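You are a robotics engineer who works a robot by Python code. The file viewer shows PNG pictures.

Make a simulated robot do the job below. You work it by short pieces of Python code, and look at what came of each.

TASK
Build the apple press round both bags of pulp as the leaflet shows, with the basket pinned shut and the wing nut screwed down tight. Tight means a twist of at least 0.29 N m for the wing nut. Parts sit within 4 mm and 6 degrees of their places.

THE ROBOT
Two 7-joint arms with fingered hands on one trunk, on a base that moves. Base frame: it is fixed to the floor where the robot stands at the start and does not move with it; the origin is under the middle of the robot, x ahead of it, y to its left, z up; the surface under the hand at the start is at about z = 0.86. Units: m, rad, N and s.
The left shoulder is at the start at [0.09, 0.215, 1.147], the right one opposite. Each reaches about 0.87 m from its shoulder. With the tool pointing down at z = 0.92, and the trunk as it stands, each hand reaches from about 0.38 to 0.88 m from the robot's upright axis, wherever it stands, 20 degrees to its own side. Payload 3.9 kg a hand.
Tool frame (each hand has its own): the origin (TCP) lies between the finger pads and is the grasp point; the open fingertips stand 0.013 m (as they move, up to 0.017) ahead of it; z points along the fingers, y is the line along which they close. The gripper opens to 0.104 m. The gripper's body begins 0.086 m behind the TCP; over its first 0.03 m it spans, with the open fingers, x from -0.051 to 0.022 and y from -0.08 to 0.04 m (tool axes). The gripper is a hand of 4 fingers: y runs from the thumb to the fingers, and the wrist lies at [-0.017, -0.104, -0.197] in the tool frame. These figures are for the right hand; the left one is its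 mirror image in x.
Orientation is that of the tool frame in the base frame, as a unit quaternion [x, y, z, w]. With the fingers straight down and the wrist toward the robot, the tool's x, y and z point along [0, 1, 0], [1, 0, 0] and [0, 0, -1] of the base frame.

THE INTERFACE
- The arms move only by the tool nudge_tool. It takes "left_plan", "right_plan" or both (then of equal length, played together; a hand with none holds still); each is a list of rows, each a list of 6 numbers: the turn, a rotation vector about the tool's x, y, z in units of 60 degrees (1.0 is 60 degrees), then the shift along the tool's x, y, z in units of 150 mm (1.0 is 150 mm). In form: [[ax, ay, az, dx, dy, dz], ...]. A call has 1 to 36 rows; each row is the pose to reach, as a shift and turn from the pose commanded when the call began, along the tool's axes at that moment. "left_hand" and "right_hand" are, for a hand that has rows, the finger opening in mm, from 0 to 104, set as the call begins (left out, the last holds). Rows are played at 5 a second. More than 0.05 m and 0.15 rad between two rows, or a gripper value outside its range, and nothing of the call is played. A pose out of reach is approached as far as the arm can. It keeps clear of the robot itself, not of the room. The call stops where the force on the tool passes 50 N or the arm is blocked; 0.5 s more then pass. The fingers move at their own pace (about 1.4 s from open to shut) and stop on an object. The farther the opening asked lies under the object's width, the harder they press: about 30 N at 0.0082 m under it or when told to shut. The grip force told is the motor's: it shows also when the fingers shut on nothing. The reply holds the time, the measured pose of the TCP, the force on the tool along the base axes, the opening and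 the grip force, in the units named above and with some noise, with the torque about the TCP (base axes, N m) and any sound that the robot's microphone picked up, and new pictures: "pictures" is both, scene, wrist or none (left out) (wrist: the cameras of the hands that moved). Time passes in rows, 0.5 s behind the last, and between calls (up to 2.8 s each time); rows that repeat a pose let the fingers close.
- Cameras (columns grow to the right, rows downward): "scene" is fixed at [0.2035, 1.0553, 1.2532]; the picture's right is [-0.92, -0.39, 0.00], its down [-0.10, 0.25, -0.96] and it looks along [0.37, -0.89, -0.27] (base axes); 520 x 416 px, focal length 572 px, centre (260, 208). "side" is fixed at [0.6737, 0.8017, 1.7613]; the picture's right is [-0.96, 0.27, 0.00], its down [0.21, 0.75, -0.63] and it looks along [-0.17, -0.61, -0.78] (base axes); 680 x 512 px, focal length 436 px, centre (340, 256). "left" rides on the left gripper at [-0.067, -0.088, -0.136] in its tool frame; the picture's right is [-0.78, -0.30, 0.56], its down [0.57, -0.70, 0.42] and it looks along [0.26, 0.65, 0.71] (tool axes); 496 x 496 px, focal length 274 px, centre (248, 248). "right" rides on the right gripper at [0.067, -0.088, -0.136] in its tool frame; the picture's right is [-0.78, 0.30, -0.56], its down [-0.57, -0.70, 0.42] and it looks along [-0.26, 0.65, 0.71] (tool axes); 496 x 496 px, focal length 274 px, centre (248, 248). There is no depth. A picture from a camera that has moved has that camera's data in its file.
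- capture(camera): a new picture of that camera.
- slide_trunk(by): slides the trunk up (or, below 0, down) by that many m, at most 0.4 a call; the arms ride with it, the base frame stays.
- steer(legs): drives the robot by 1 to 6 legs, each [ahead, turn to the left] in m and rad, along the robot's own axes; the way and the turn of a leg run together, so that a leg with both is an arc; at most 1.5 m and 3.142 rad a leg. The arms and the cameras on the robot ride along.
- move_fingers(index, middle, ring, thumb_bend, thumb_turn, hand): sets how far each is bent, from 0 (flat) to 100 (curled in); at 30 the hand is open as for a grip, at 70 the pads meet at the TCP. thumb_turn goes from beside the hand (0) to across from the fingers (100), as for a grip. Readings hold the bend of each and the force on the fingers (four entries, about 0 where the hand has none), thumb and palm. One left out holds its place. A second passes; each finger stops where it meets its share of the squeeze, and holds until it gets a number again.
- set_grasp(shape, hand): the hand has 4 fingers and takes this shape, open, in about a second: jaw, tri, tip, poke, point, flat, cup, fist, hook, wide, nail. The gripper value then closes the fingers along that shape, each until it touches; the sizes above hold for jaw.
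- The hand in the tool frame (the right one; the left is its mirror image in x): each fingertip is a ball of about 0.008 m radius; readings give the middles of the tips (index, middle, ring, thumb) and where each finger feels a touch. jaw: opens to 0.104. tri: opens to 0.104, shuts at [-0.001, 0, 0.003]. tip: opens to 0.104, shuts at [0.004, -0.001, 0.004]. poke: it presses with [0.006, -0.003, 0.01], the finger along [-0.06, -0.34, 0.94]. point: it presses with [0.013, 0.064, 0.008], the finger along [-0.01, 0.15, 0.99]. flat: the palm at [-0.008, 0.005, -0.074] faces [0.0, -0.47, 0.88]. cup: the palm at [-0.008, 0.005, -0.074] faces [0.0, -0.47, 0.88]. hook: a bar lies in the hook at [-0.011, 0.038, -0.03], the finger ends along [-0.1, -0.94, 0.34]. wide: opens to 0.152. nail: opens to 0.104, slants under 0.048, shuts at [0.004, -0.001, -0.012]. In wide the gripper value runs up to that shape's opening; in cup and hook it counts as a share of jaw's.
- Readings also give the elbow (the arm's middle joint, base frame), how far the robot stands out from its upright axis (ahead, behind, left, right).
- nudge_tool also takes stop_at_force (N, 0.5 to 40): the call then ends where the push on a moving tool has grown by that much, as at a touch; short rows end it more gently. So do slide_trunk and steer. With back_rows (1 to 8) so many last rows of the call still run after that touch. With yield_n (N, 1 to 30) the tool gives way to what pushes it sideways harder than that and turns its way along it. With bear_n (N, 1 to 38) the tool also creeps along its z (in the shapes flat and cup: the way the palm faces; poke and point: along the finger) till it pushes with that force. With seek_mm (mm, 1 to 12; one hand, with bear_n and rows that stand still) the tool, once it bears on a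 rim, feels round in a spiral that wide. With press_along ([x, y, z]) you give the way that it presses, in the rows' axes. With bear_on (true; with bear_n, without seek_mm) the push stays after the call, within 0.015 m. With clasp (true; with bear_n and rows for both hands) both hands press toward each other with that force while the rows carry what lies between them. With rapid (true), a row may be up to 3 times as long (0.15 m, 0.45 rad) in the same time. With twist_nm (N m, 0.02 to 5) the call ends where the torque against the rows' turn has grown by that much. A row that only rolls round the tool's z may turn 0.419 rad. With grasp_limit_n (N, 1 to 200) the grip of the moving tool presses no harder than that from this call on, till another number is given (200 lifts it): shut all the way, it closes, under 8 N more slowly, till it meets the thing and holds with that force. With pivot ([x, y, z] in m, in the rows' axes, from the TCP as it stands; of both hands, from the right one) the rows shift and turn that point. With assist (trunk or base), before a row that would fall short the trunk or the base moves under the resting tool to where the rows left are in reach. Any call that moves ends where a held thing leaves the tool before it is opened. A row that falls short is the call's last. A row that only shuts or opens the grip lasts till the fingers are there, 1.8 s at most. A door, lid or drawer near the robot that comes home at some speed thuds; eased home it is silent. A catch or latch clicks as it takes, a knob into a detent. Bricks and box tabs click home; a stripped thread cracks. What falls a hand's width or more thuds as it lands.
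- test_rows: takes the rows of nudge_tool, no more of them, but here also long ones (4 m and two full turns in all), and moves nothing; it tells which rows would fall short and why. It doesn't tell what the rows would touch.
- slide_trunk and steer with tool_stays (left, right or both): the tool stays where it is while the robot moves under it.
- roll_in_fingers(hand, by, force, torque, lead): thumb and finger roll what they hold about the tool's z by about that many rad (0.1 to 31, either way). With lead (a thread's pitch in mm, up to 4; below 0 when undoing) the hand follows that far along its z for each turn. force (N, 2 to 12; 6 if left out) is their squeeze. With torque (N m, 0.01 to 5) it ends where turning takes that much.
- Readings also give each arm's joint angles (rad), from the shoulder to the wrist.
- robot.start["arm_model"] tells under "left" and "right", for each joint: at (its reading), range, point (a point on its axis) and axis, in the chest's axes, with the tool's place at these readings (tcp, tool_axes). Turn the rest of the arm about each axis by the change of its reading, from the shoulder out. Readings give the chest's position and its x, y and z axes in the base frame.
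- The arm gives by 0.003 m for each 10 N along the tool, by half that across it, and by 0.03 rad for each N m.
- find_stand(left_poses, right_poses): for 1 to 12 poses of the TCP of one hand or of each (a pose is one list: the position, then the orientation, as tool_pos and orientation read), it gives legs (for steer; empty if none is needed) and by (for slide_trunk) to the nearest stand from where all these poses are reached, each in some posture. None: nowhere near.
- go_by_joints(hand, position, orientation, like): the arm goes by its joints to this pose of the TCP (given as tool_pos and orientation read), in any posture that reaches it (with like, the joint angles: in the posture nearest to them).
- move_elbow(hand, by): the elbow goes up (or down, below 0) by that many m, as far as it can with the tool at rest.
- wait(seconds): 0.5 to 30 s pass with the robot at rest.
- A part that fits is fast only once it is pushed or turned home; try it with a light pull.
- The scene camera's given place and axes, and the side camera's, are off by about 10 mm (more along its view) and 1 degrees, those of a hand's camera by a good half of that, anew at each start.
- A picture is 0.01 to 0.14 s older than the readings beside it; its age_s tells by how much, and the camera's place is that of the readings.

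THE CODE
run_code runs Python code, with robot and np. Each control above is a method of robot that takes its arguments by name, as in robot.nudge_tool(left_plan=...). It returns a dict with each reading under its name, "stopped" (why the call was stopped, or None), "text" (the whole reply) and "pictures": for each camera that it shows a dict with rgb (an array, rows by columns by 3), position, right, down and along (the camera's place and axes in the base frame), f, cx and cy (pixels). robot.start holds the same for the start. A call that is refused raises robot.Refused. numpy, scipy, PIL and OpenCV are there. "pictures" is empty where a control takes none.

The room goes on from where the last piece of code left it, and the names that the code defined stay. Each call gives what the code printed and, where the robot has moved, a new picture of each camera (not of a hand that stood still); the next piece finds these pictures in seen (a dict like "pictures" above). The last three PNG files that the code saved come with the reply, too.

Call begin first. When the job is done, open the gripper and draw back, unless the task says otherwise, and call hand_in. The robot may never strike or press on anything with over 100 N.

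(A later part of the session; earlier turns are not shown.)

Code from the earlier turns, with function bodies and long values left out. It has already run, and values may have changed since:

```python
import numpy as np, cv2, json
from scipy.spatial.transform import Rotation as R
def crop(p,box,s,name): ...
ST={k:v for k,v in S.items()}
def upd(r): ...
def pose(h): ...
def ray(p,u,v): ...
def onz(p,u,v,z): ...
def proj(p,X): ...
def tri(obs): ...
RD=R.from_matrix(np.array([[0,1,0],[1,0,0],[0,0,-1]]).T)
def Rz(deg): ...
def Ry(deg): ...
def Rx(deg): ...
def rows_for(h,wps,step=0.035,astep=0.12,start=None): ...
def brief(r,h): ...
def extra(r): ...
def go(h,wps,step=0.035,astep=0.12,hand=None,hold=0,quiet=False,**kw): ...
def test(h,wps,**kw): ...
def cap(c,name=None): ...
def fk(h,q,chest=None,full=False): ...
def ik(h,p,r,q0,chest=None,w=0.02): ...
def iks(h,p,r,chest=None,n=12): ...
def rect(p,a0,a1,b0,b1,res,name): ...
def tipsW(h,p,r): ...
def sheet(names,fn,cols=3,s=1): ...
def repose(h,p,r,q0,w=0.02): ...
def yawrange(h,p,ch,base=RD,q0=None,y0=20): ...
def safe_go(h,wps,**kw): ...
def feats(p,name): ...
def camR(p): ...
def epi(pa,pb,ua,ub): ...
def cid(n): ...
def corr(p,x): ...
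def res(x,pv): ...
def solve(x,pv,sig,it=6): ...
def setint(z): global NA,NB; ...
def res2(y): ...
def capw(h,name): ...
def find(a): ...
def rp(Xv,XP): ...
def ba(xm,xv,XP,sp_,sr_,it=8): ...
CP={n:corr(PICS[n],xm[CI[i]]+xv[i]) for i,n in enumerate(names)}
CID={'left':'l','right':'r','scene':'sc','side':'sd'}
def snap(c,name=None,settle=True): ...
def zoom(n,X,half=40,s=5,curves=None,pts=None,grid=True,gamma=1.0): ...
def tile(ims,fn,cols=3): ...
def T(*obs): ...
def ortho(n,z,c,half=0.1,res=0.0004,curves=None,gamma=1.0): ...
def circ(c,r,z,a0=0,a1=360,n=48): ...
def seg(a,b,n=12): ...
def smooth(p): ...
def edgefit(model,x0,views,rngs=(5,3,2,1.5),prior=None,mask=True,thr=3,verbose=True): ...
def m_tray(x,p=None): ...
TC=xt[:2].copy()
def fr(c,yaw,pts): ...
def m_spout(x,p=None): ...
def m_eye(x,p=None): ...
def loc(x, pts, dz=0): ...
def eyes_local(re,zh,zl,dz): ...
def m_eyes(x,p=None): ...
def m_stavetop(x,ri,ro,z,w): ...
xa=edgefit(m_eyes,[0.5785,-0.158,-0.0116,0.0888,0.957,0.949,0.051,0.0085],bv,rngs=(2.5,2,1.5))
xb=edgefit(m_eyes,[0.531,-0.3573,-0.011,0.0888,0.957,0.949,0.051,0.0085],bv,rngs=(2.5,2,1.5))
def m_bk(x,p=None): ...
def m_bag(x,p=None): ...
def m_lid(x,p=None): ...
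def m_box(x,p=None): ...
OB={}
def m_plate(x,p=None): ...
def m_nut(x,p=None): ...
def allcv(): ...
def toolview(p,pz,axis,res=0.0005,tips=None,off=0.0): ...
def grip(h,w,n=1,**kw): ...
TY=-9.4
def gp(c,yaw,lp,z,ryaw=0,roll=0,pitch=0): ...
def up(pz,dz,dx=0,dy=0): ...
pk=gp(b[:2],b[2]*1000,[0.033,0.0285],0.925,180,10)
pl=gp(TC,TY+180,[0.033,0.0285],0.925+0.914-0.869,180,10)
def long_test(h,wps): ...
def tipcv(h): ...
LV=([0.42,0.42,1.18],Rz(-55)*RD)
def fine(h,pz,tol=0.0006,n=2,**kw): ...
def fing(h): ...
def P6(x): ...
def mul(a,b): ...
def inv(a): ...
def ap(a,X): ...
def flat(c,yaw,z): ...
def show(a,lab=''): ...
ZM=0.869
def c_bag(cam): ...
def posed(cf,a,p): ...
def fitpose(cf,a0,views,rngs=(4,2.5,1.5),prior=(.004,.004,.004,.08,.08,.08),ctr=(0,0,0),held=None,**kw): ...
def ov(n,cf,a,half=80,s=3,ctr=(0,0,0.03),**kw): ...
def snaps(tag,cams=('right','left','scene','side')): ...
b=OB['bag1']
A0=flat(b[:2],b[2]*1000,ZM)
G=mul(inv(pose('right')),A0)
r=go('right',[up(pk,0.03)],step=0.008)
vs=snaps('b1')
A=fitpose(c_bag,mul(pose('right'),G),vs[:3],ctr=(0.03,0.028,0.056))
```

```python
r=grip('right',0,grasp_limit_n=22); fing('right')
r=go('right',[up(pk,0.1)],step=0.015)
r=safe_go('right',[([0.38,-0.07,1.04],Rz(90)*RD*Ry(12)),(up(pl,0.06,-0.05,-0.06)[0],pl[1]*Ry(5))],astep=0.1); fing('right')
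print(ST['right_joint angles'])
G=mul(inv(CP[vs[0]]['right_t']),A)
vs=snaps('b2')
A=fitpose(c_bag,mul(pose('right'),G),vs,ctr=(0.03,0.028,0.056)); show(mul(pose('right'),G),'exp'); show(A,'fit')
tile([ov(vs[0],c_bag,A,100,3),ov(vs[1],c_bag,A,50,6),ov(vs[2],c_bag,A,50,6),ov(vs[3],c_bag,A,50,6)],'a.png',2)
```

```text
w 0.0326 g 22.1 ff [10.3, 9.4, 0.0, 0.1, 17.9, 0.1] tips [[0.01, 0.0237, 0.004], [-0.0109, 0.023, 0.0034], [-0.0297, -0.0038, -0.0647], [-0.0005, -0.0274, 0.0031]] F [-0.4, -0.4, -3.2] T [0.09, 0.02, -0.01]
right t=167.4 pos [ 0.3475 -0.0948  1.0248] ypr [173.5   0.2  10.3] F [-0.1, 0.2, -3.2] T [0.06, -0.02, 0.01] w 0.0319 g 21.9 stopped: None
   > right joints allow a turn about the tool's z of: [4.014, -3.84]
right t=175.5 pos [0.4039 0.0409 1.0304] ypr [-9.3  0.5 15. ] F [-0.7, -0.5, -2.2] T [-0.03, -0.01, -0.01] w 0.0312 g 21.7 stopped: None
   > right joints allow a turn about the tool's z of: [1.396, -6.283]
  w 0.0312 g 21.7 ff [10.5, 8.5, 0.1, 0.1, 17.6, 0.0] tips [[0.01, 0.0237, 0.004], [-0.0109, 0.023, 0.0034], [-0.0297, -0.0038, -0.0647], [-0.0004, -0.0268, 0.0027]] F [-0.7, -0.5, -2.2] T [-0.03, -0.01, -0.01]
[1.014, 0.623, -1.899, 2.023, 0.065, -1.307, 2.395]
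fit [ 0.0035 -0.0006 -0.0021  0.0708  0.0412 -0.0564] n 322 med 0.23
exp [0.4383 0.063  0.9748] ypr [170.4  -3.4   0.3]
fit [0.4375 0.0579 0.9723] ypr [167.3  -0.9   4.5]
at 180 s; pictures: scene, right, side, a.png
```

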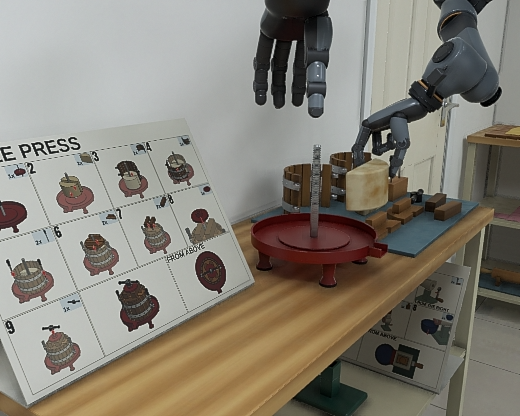

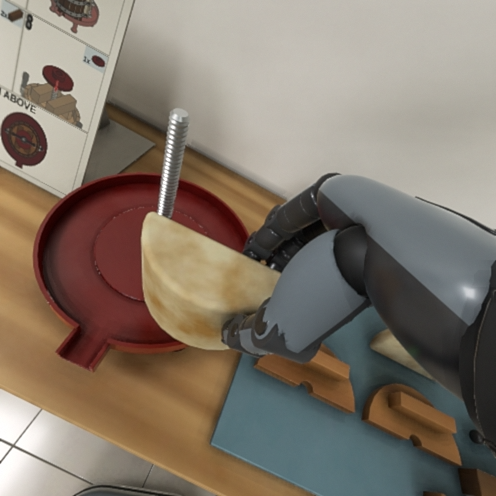

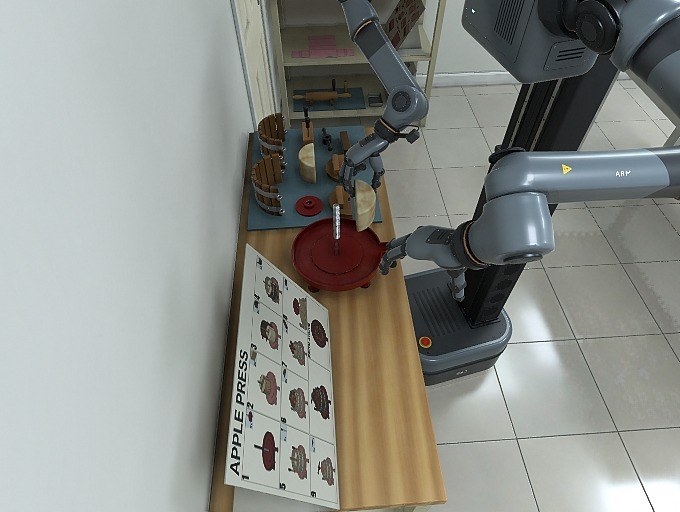

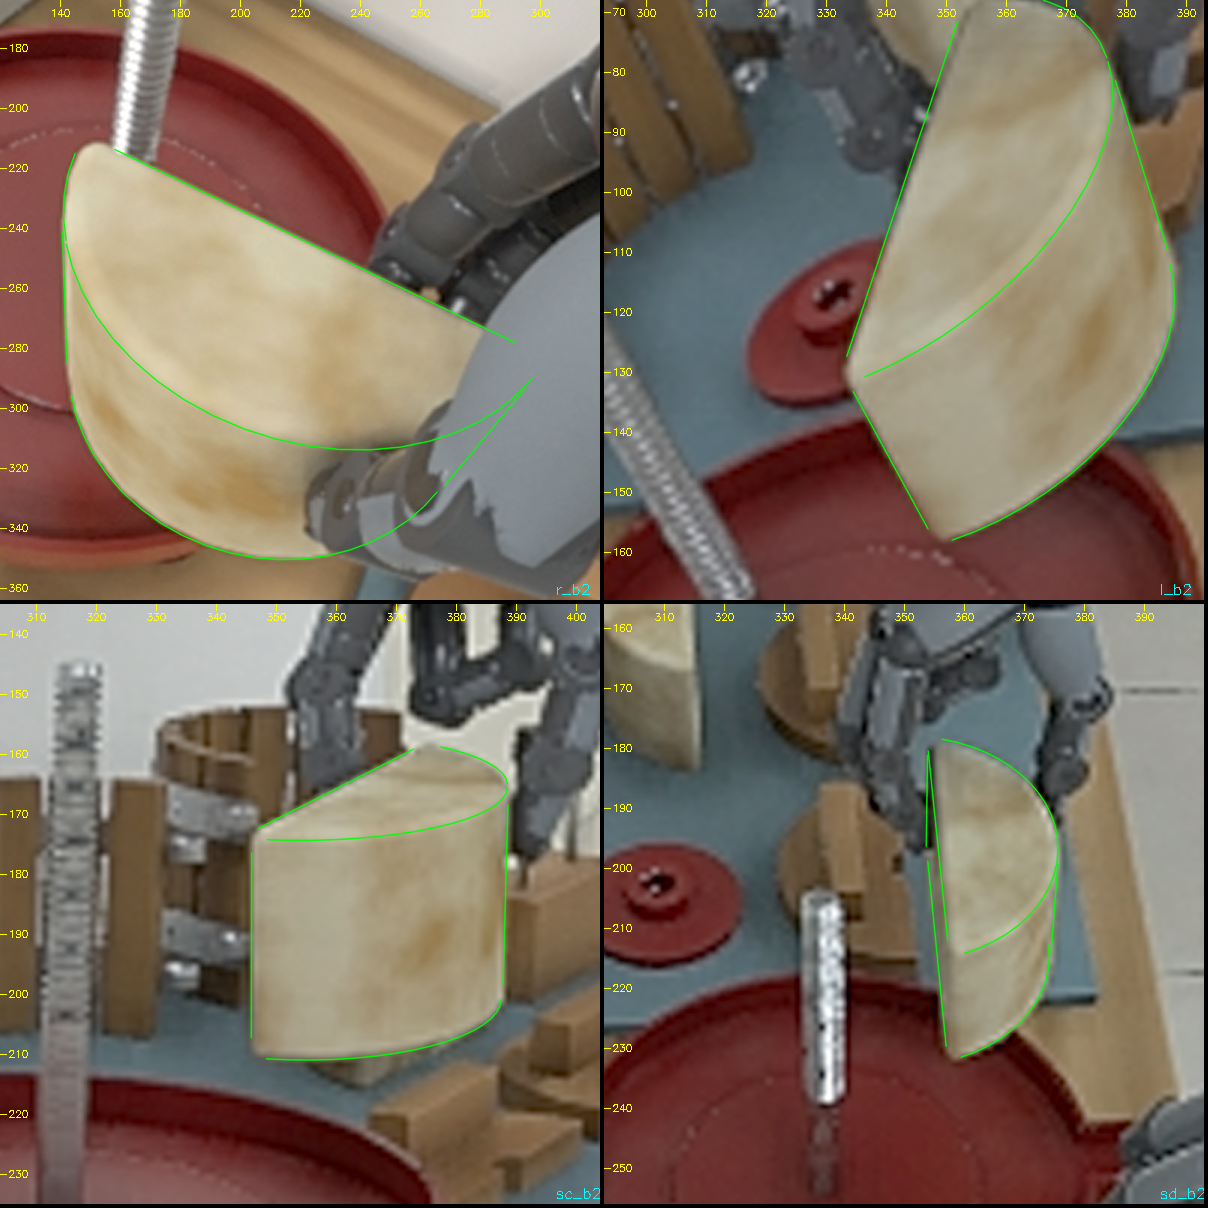

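```python
G=mul(inv(pose('right')),A)
ZB=0.914
def tool_for(Aobj,G): return mul(Aobj,inv(G))
def off(a,l): return (a[0]+a[1].apply(l),a[1])
tg=flat(TC,TY+180,ZB)
t1=tool_for(tg,G); show(t1)
print('spindle in tool',ap(inv(t1),np.array([[*TC,z] for z in (0.97,1.0,1.04,1.079)])))
r=safe_go('right',[tool_for(off(tg,[0.02,0.008,0.03]),G),tool_for(off(tg,[0.004,0.003,0.012]),G)],step=0.015); fing('right')
vs=snaps('b3')
A=fitpose(c_bag,mul(pose('right'),G),vs,ctr=(0.03,0.028,0.056)); show(mul(pose('right'),G),'exp'); show(A,'fit'); show(mul(inv(tg),A),'rel')
tile([ov(vs[0],c_bag,A,100,3),ov(vs[1],c_bag,A,50,6),ov(vs[2],c_bag,A,50,6),ov(vs[3],c_bag,A,50,6)],'a.png',2)
```

```text
[0.458  0.0999 0.9696] ypr [ 84.3 -19.4 179.1]
spindle in tool [[ 0.0251  0.0316  0.0089]
 [ 0.0351  0.032  -0.0193]
 [ 0.0485  0.0326 -0.0571]
 [ 0.0614  0.0332 -0.0938]]
right t=184.0 pos [0.4537 0.0978 0.9821] ypr [-6.  -0.9 19.7] F [-0.1, 0.2, -2.9] T [-0.07, -0.02, -0.01] w 0.0305 g 21.9 stopped: None
   > right joints allow a turn about the tool's z of: [1.745, -1.047]
  w 0.0305 g 21.9 ff [12.1, 8.9, 0.1, 0.0, 19.7, 0.0] tips [[0.01, 0.0237, 0.004], [-0.0109, 0.023, 0.0034], [-0.0297, -0.0038, -0.0647], [-0.0004, -0.0268, 0.0027]] F [-0.1, 0.2, -2.9] T [-0.07, -0.02, -0.01]
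fit [-0.0007 -0.0004  0.0005  0.0114 -0.0024 -0.0071] n 327 med 0.25
exp [0.4879 0.121  0.9266] ypr [170.6  -0.   -0.3]
fit [0.4886 0.1204 0.9268] ypr [170.2  -0.1   0.4]
rel [0.0031 0.0033 0.0128] ypr [-0.4 -0.1  0.4]
at 188 s; pictures: scene, right, side, a.png
```

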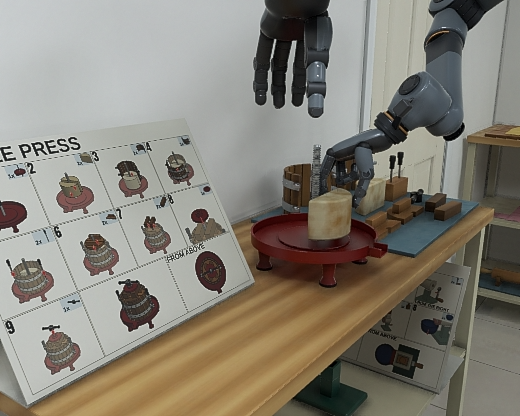

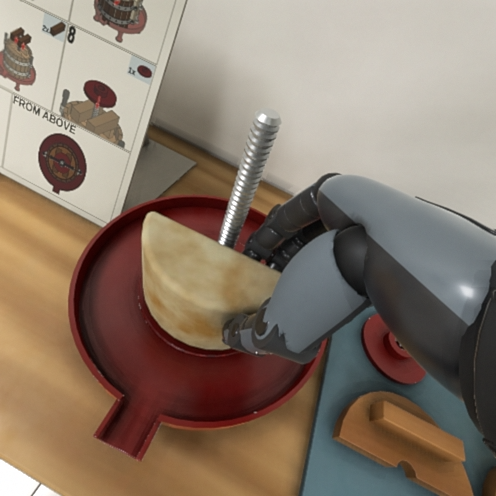

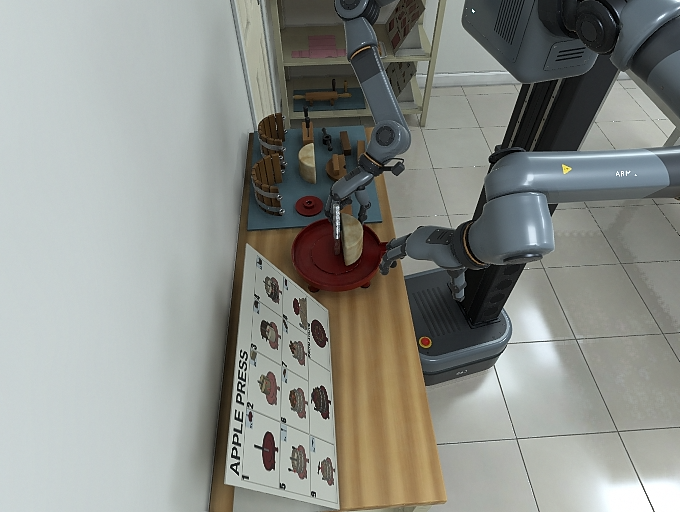

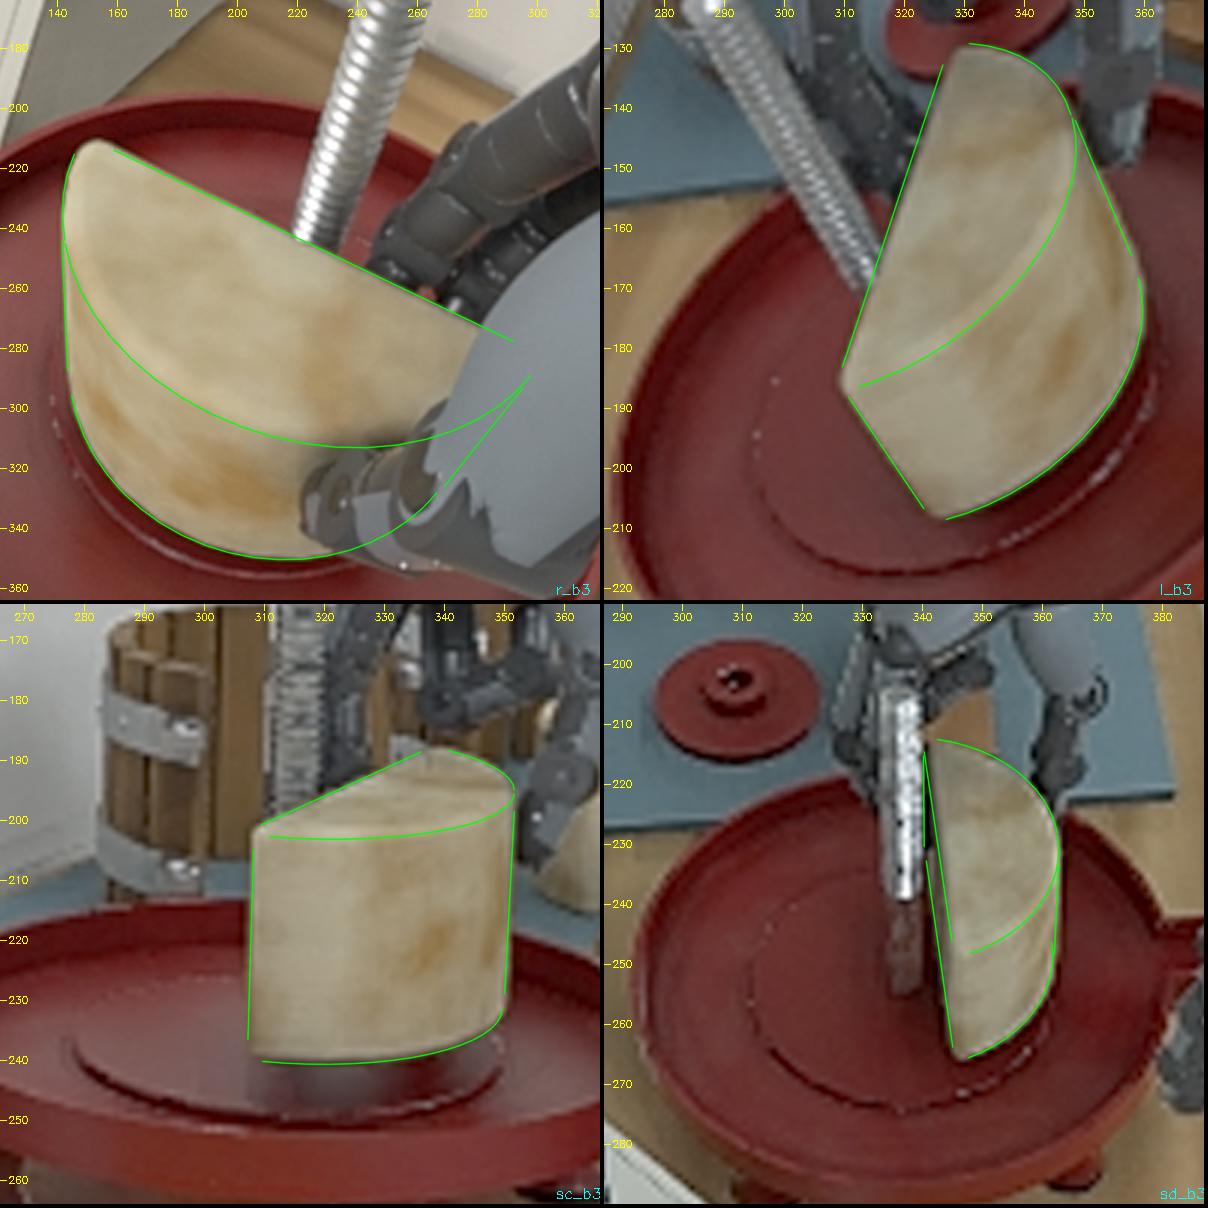

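```python
G=mul(inv(pose('right')),A)
r=go('right',[tool_for(off(tg,[0,0.001,0.004]),G)],step=0.004)
r=go('right',[tool_for(off(tg,[0,0.001,-0.004]),G)],step=0.001,stop_at_force=3)
show(mul(inv(tg),mul(pose('right'),G)),'rel')
r=grip('right',46); brief(r,'right'); fing('right')
P,Q=pose('right')
r=go('right',[(P+Rz(TY).apply([0,-0.003,0.004]),Q),(P+Rz(TY).apply([0,-0.012,0.04]),Q),(P+Rz(TY).apply([-0.01,-0.05,0.09]),Q)],step=0.01)
vs=snaps('b4')
def fitflat(cf,a0,views,rngs=(4,2.5,1.5),pz=0.002,**kw): return fitpose(cf,a0,views,rngs,prior=(.01,.01,pz,1e-4,1e-4,.2),**kw)
A=fitflat(c_bag,tg,vs,ctr=(0.03,0,0)); show(mul(inv(tg),A),'rel'); BAG1=A
tile([ov(vs[0],c_bag,A,100,3),ov(vs[1],c_bag,A,50,6),ov(vs[2],c_bag,A,50,6),ov(vs[3],c_bag,A,50,6)],'a.png',2)
```

```text
right t=191.1 pos [0.4571 0.0984 0.972 ] ypr [-5.5 -0.9 20.2] F [0.1, -0.2, -2.8] T [-0.11, 0.0, -0.01] w 0.0308 g 21.6 stopped: None
   > right joints allow a turn about the tool's z of: [1.745, -0.873]
right t=193.1 pos [0.4564 0.0984 0.9703] ypr [-5.5 -0.9 20.2] F [0.3, 0.2, -1.2] T [-0.08, 0.04, -0.03] w 0.0307 g 22.2 stopped: stopped in row 6 (right hand): the force on the tool changed by as much as was asked; the commanded pose now lies on the row's line, as far along as the tool got
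   > right joints allow a turn about the tool's z of: [1.745, -0.873]
   > stopped in row 6 (right hand): the force on the tool changed by as much as was asked; the commanded pose now lies on the row's line, as far along as the tool got
rel [0.0008 0.0012 0.0012] ypr [ 0.1 -0.1 -0.1]
right t=195.1 pos [0.4564 0.0987 0.9701] ypr [-5.5 -0.9 20.2] F [-0.7, 0.2, -0.2] T [-0.01, -0.01, 0.01] w 0.0457 g 0.1 stopped: None
  w 0.0457 g 0.1 ff [0.1, 0.0, 0.0, 0.0, 0.0, 0.0] tips [[0.0098, 0.031, 0.0042], [-0.011, 0.0303, 0.0032], [-0.0302, -0.0076, -0.0548], [-0.0003, -0.0316, 0.0033]] F [-0.7, 0.2, -0.2] T [-0.01, -0.01, 0.01]
right t=198.3 pos [0.4382 0.0501 1.0597] ypr [-5.5 -1.1 20.2] F [0.5, 0.3, -0.2] T [-0.04, -0.01, -0.01] w 0.0457 g 0.1 stopped: None
   > right joints allow a turn about the tool's z of: [1.571, -6.283]
fit [ 0.001   0.      0.0016  0.      0.     -0.0024] n 363 med 0.25
rel [0.001  0.0001 0.0016] ypr [-0.1  0.   0. ]
at 202 s; pictures: scene, right, side, a.png
```

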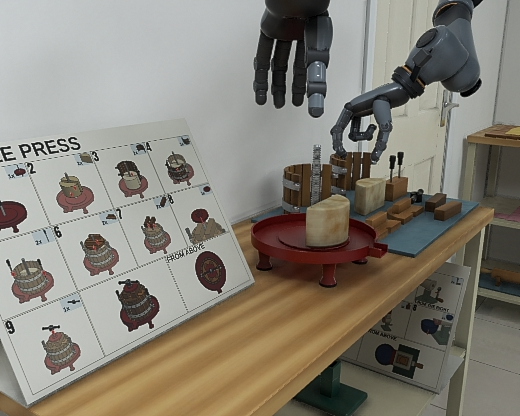

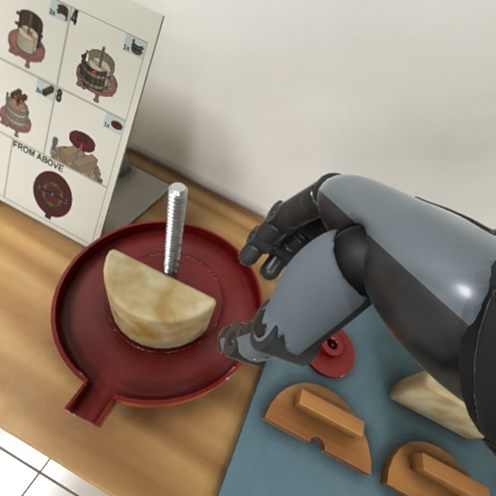

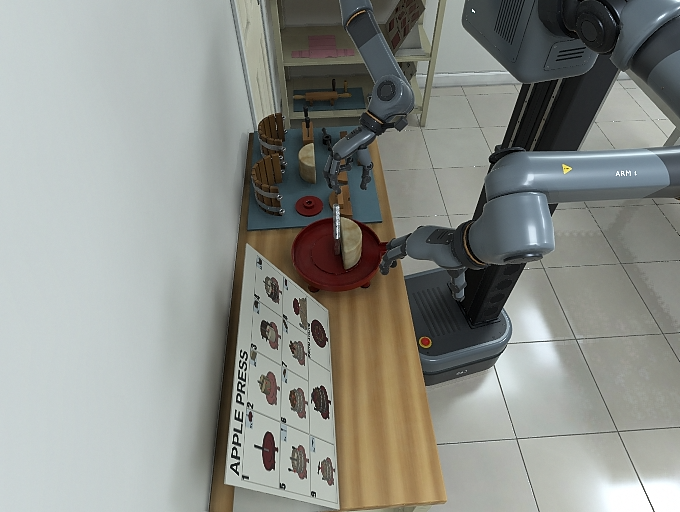

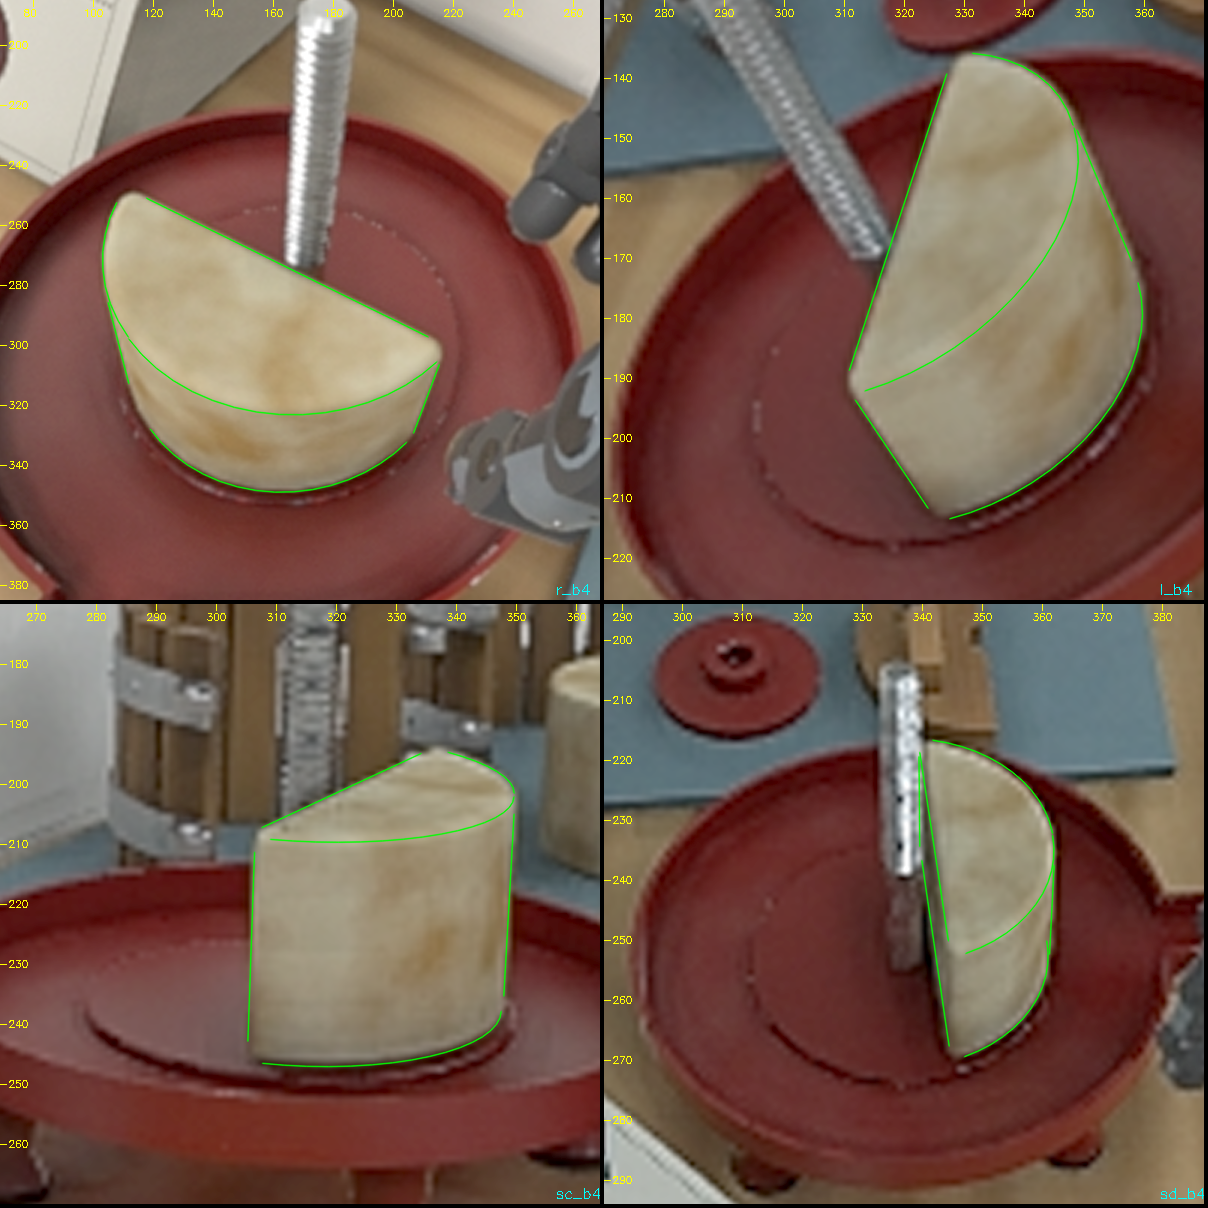

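```python
tile([zoom('r2',[330,420],(130,70),3),zoom('r3',[300,390],(130,70),3),zoom('l8',[290,310],(130,70),3),zoom('l3',[250,350],(130,70),3),zoom('r0',[230,320],(130,70),3),zoom('r1',[230,340],(130,70),3),zoom('l4',[200,350],(130,70),3),zoom('r10',[370,130],(130,70),3)],'a.png',2)
```

```text
at 202 s; pictures: a.png
```

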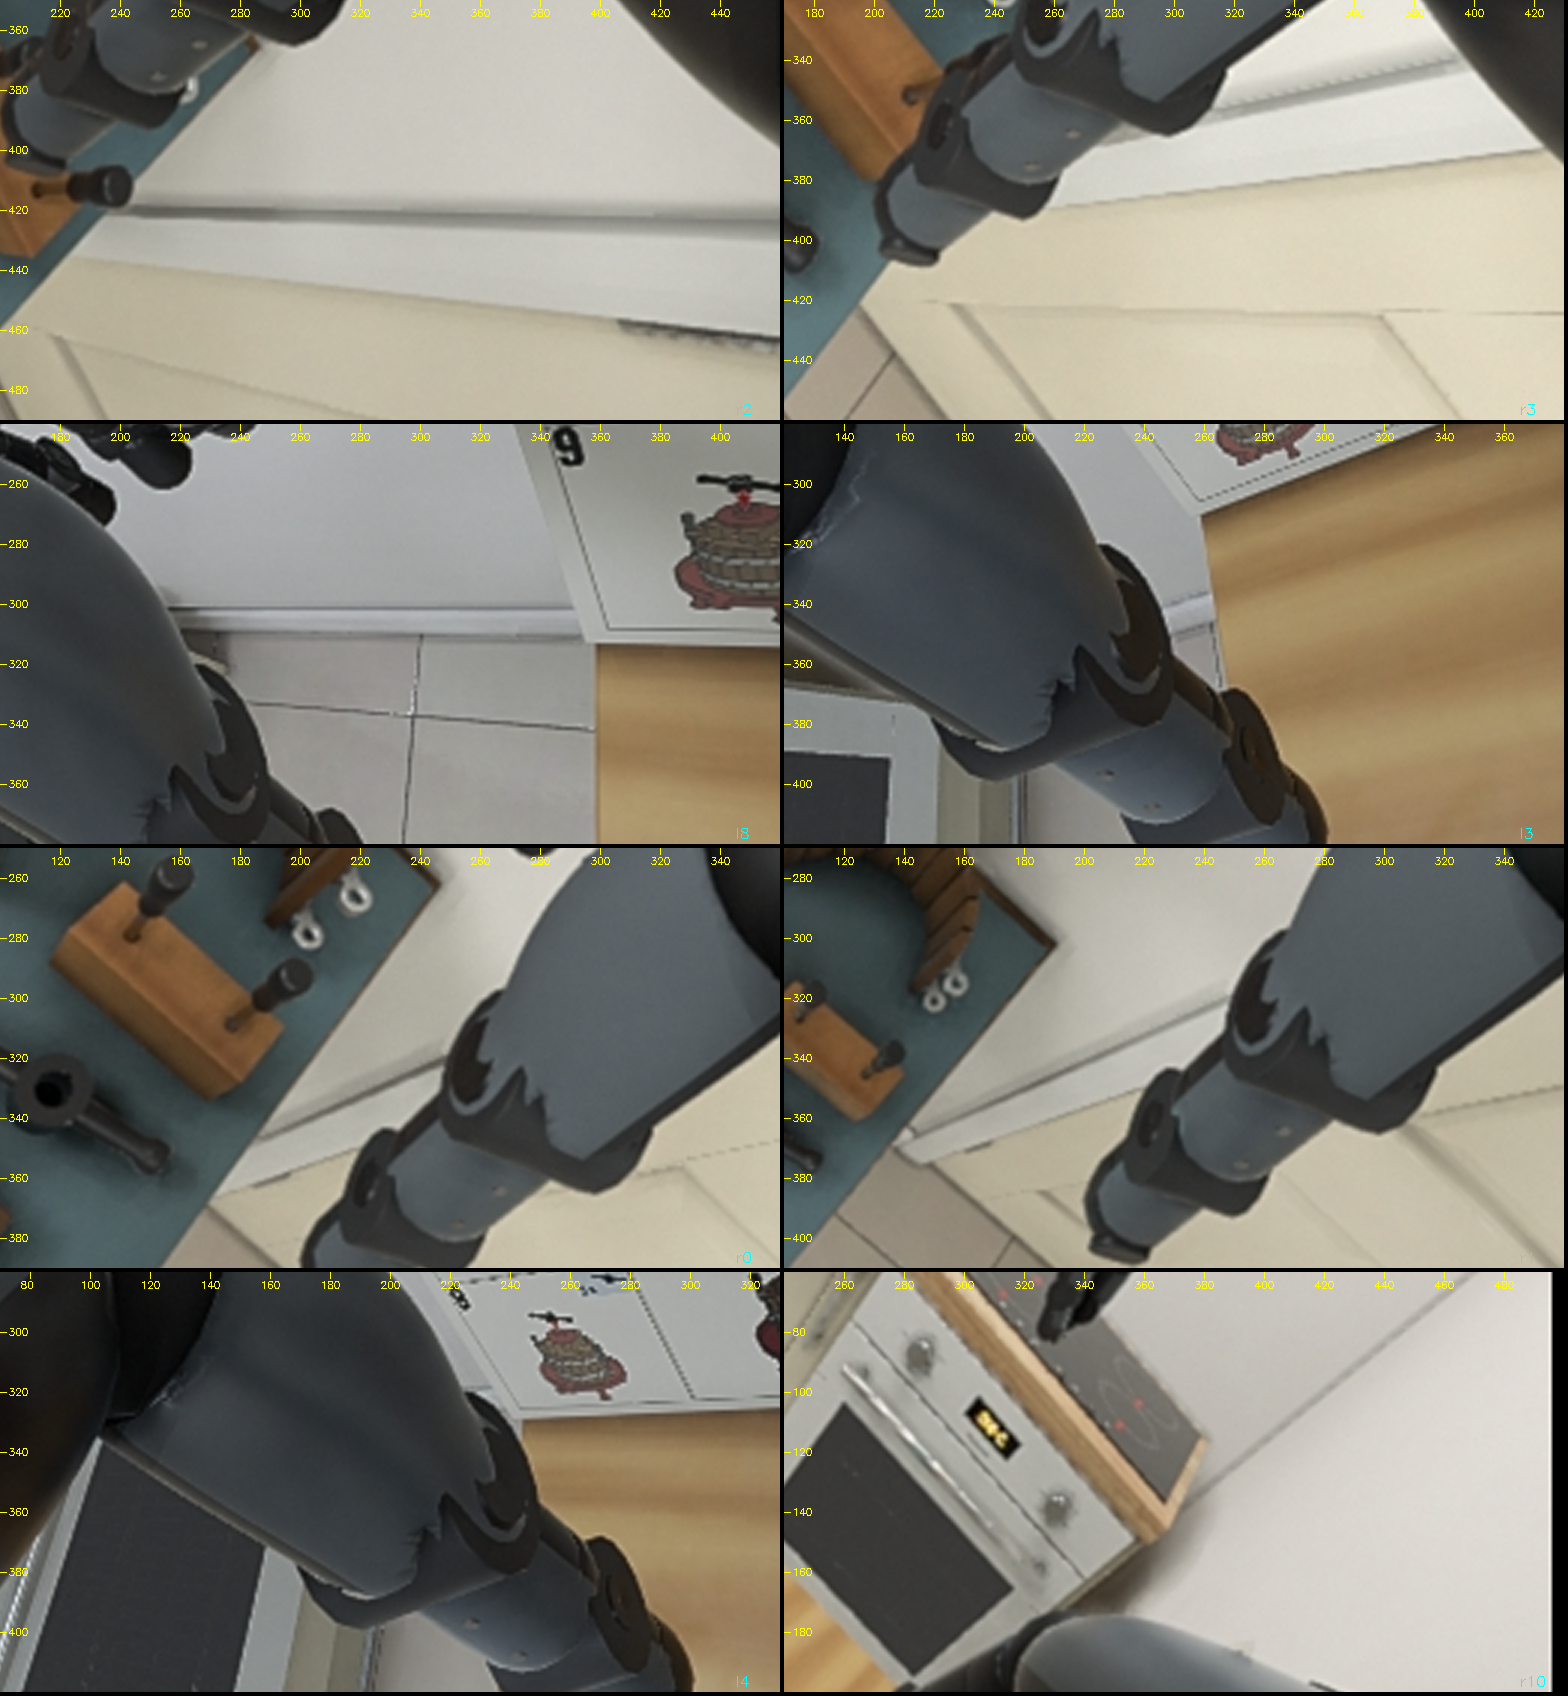

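```python
TA=-10.9
def tf(X): return Rz(-TA).apply(X)
print('skirting foot',tf(onz(CP['l8'],240,309.5,0)),tf(onz(CP['l8'],350,310.5,0)))
print('door frame foot',tf(onz(CP['r1'],138,368,0)),tf(onz(CP['r1'],144,375,0)))
print('table corner',tf(onz(CP['r1'],191,302,0.863)),tf(onz(CP['r0'],247,262,0.863)))
# vertical edge of frame
A_=[];b_=[]
for n,u,v in (('r2',440,423),('r2',260,419),('r3',380,340),('r0',230,325),('r1',220,327)):
    o,d=ray(CP[n],u,v); nn=np.array([-d[1],d[0]]);nn/=np.linalg.norm(nn); A_.append(nn);b_.append(nn@o[:2])
xy=np.linalg.lstsq(np.array(A_),np.array(b_),rcond=None)[0]; print('frame edge',tf([*xy,0]))
print('A apex',tf(loc(xa,[0.0704,0,0])),'B apex',tf(loc(xb,[0.0704,0,0])),'TC',tf([*TC,0]))
print('table near edge',tf(onz(CP['sd1'],446,502,0.863)),tf(onz(CP['sd1'],400,270,0.863)),'leaflet',tf(onz(CP['l17'],465,193,0.863)),tf(onz(CP['l17'],260,316,0.863)),'table left corner',tf(onz(CP['l3'],287,488,0.863)))
```

```text
skirting foot [0.7414 1.5945 0.    ] [0.7344 1.0163 0.    ]
door frame foot [ 0.7076 -0.5105  0.    ] [ 0.7006 -0.5566  0.    ]
table corner [ 0.7112 -0.3914  0.863 ] [ 0.7102 -0.3918  0.863 ]
frame edge [ 0.678  -0.4842  0.    ]
A apex [[ 0.6689 -0.0461  0.    ]] B apex [[ 0.6592 -0.2516  0.    ]] TC [0.46  0.214 0.   ]
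table near edge [0.3075 0.7743 0.863 ] [0.2996 0.2438 0.863 ] leaflet [0.4945 0.3495 0.863 ] [0.5004 0.7646 0.863 ] table left corner [0.3046 0.7698 0.863 ]
at 202 s; pictures: none, as the robot has not moved
```

```python
fp=gp(TC,TY+180,[0.0704,0],1.002,0)
for cz in (1.47,1.37,1.27):
    for h,pz in (('right',fp),('left',fp),('left',gp(TC,TY+180,[0.0704,0],1.002,180))):
        print(cz,h,[ (np.round(o[0],2).tolist(),round(o[1],2)) for o in iks(h,pz[0],pz[1],[0,0,cz],6)[:2]])
```

```text
1.47 right [([1.22, -0.22, -1.97, 0.24, -0.72, 1.48, 0.7], np.float64(0.18))]
1.47 left [([1.16, 0.65, -1.74, 1.17, -1.24, 1.47, 0.49], np.float64(0.54))]
1.47 left [([0.1, 0.91, -1.04, 2.08, -0.1, -0.99, 1.19], np.float64(0.43)), ([0.55, 1.1, -1.17, 2.06, -2.84, 0.95, -1.9], np.float64(0.02))]
1.37 right [([1.38, 0.07, -1.68, 0.77, -0.91, 1.48, 0.97], np.float64(0.48)), ([1.97, -0.26, -2.44, 0.85, -2.86, -1.31, -2.36], np.float64(0.0))]
1.37 left [([1.37, 0.81, -1.79, 1.43, -1.1, 1.52, 0.57], np.float64(0.49))]
1.37 left [([0.63, 1.25, -1.03, 2.27, -2.6, 1.08, -1.97], np.float64(0.25)), ([0.45, 1.21, -1.23, 2.39, 0.12, -1.13, 1.39], np.float64(0.13))]
1.27 right [([1.6, 0.21, -1.7, 0.99, -0.73, 1.5, 1.07], np.float64(0.51)), ([2.21, -0.1, -2.31, 1.05, -2.86, -1.37, -2.31], np.float64(0.0))]
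1.27 left [([1.59, 0.93, -1.84, 1.58, -0.95, 1.6, 0.61], np.float64(0.41))]
1.27 left [([0.81, 1.41, -0.91, 2.39, -2.28, 1.17, -2.01], np.float64(0.13)), ([-0.98, 2.52, 0.88, 2.26, -2.12, 0.72, -1.59], np.float64(0.05))]
at 202 s; pictures: none, as the robot has not moved
```

```python
r=safe_go('right',[([0.40,0.03,1.08],Rz(12)*RD)],hand=56)
ims=[]
for w in (56,24):
    grip('right',w); p=snap('scene'); ims.append(toolview(p,pose('right'),'x',res=0.0003,tips=ST['right_fingertips'])); print(ST['right_fingertips'])
tile(ims,'a.png',2)
```

```text
right t=206.1 pos [0.3986 0.0296 1.0807] ypr [11.9  0.  -0.3] F [0.0, 1.1, -0.6] T [0.0, -0.02, 0.02] w 0.0545 g 0.1 stopped: None
   > right joints allow a turn about the tool's z of: [1.222, -4.014]
[[0.0097, 0.0348, 0.0041], [-0.0107, 0.0358, 0.0047], [-0.0307, -0.0069, -0.054], [-0.001, -0.036, 0.0029]]
[[0.0078, 0.0178, 0.0027], [-0.0112, 0.0171, 0.0033], [-0.0294, -0.0062, -0.0554], [0.0007, -0.016, 0.0014]]
at 211 s; pictures: scene, right, side, a.png
```

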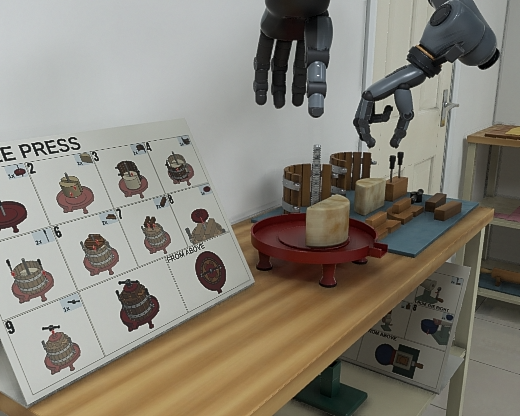

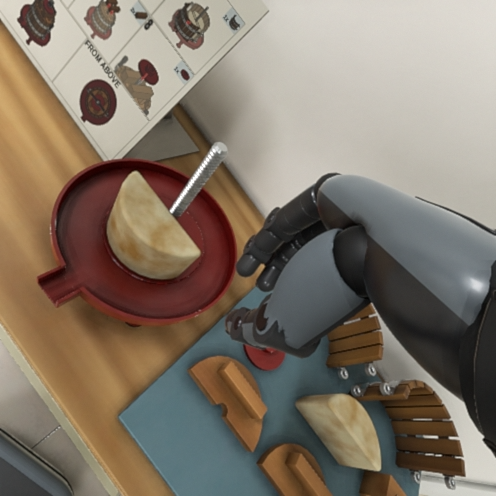

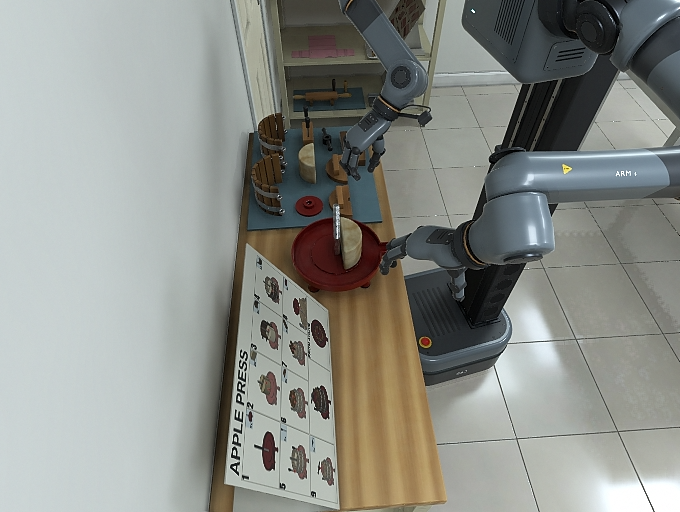

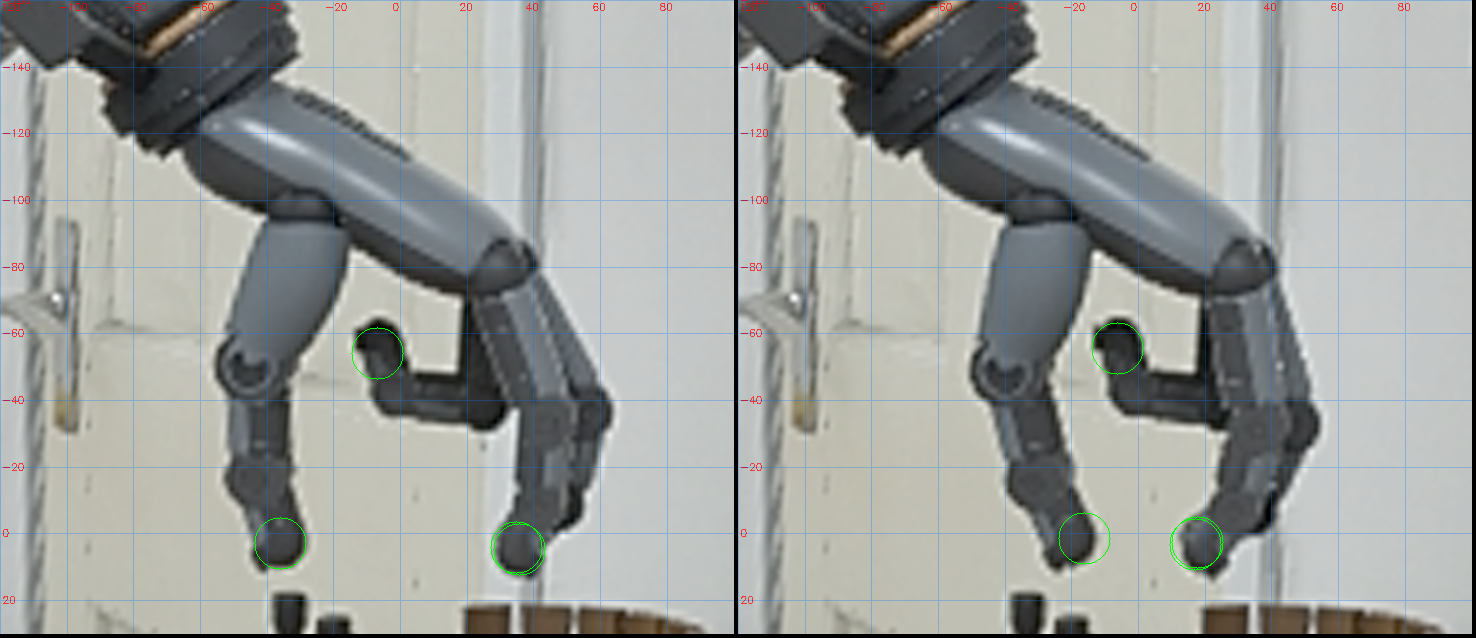

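```python
b=OB['bag2']; A0=flat(b[:2],b[2]*1000,ZM)
pk=gp(b[:2],b[2]*1000,[0.0335,-0.019],0.926,0,14)
r=safe_go('right',[([0.44,-0.15,1.07],Rz(0)*RD),up(pk,0.075)],hand=58)
vs=snaps('b5',('right','scene'))
A0=fitflat(c_bag,A0,vs+['r2','r3','r4'],ctr=(0.03,0,0)); show(A0)
pk=gp(A0[0],A0[1].as_euler('ZYX',degrees=True)[0],[0.0335,-0.019],0.926,0,14)
r=go('right',[up(pk,0.04),pk],step=0.008,stop_at_force=4); fing('right'); print(pose('right')[0]-pk[0])
```

```text
right t=215.8 pos [ 0.4773 -0.2669  1.0003] ypr [-10.8   0.1  13.9] F [-1.1, 0.0, 0.4] T [0.02, 0.03, 0.0] w 0.0568 g 0.0 stopped: None
   > right joints allow a turn about the tool's z of: [2.269, -0.349]
fit [ 0.     -0.0004  0.0014 -0.     -0.     -0.0052] n 392 med 0.25
 [ 0.448  -0.2419  0.8704] ypr [-11.4  -0.   -0. ]
right t=223.1 pos [ 0.4769 -0.2666  0.9255] ypr [-11.6  -0.2  14.1] F [0.0, 0.8, 0.5] T [-0.01, -0.01, 0.04] w 0.0568 g 0.0 stopped: None
   > right joints allow a turn about the tool's z of: [2.967, -0.175]
  w 0.0568 g 0.0 ff [0.0, 0.0, 0.0, 0.0, 0.0, 0.1] tips [[0.0101, 0.0361, 0.0038], [-0.0106, 0.037, 0.0039], [-0.03, -0.0069, -0.0544], [-0.0013, -0.037, 0.0016]] F [0.0, 0.8, 0.5] T [-0.01, -0.01, 0.04]
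[-0.0002  0.0005 -0.0005]
at 224 s; pictures: scene, right, side
```

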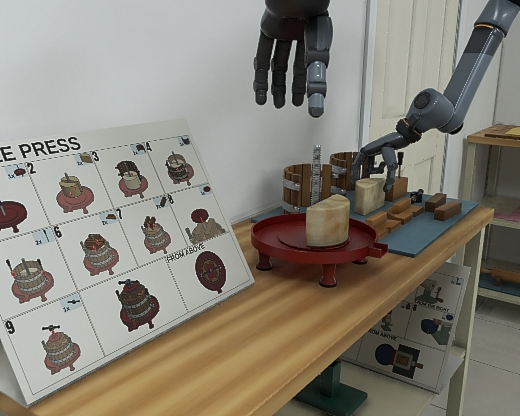

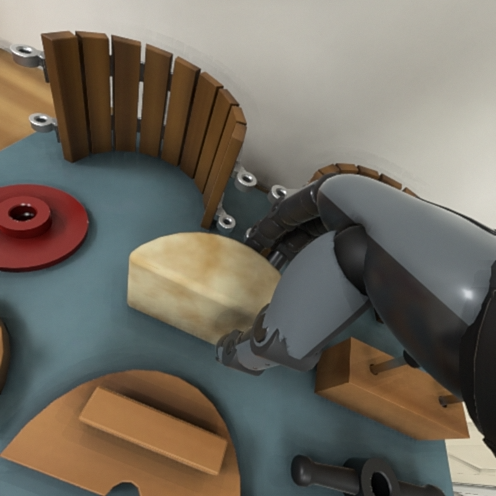

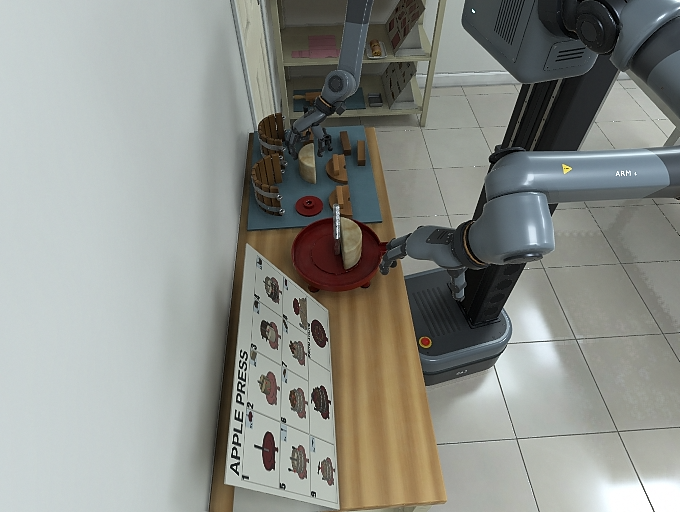

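```python
G=mul(inv(pose('right')),A0)
r=grip('right',0,grasp_limit_n=18); fing('right')
r=go('right',[up(pk,0.03,-0.004),up(pk,0.125,-0.01)],step=0.012); fing('right')
tg=flat(TC,TY,ZB+0.0015)
r=safe_go('right',[up(pk,0.135,0.03,0.2)],step=0.025); fing('right')
vs=snaps('b6')
A=fitpose(c_bag,mul(pose('right'),G),vs,rngs=(6,4,2.5,1.5),ctr=(0.03,-0.02,0.056)); show(mul(pose('right'),G),'exp'); show(A,'fit')
tile([ov(vs[0],c_bag,A,100,3),ov(vs[1],c_bag,A,50,6),ov(vs[2],c_bag,A,50,6),ov(vs[3],c_bag,A,50,6)],'a.png',2)
```

```text
w 0.0395 g 18.2 ff [3.9, 4.0, 0.1, 0.0, 7.6, 0.0] tips [[0.0099, 0.0316, 0.0032], [-0.0116, 0.0261, 0.0042], [-0.0303, -0.0067, -0.0553], [0.0002, -0.027, 0.003]] F [0.2, -0.2, -0.2] T [0.01, -0.04, -0.01]
right t=230.0 pos [ 0.4675 -0.268   1.0507] ypr [-11.5  -0.   14.2] F [0.5, -0.3, -3.1] T [-0.06, 0.03, -0.02] w 0.0373 g 18.2 stopped: None
   > right joints allow a turn about the tool's z of: [1.745, -0.349]
  w 0.0373 g 18.2 ff [7.7, 8.9, 0.0, 0.0, 16.8, 0.0] tips [[0.0099, 0.0308, 0.0032], [-0.0112, 0.0258, 0.0038], [-0.0296, -0.0057, -0.0635], [0.0002, -0.027, 0.003]] F [0.5, -0.3, -3.1] T [-0.06, 0.03, -0.02]
right t=233.2 pos [ 0.5068 -0.0664  1.0617] ypr [-11.2   0.1  14. ] F [0.3, 0.1, -2.3] T [-0.05, -0.01, -0.03] w 0.0372 g 17.6 stopped: None
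   > right joints allow a turn about the tool's z of: [1.571, -6.283]
  w 0.0372 g 17.6 ff [7.9, 8.2, 0.1, 0.1, 16.3, 0.0] tips [[0.0099, 0.0308, 0.0032], [-0.0112, 0.0258, 0.0038], [-0.0296, -0.0057, -0.0635], [0.0002, -0.027, 0.003]] F [0.3, 0.1, -2.3] T [-0.05, -0.01, -0.03]
fit [-0.0001  0.001   0.0005 -0.0592 -0.0087  0.0058] n 305 med 0.27
exp [ 0.4773 -0.0417  1.0065] ypr [-11.    0.3  -0. ]
fit [ 0.4771 -0.0442  1.0057] ypr [-10.7  -0.2  -3.4]
at 237 s; pictures: scene, right, side, a.png
```

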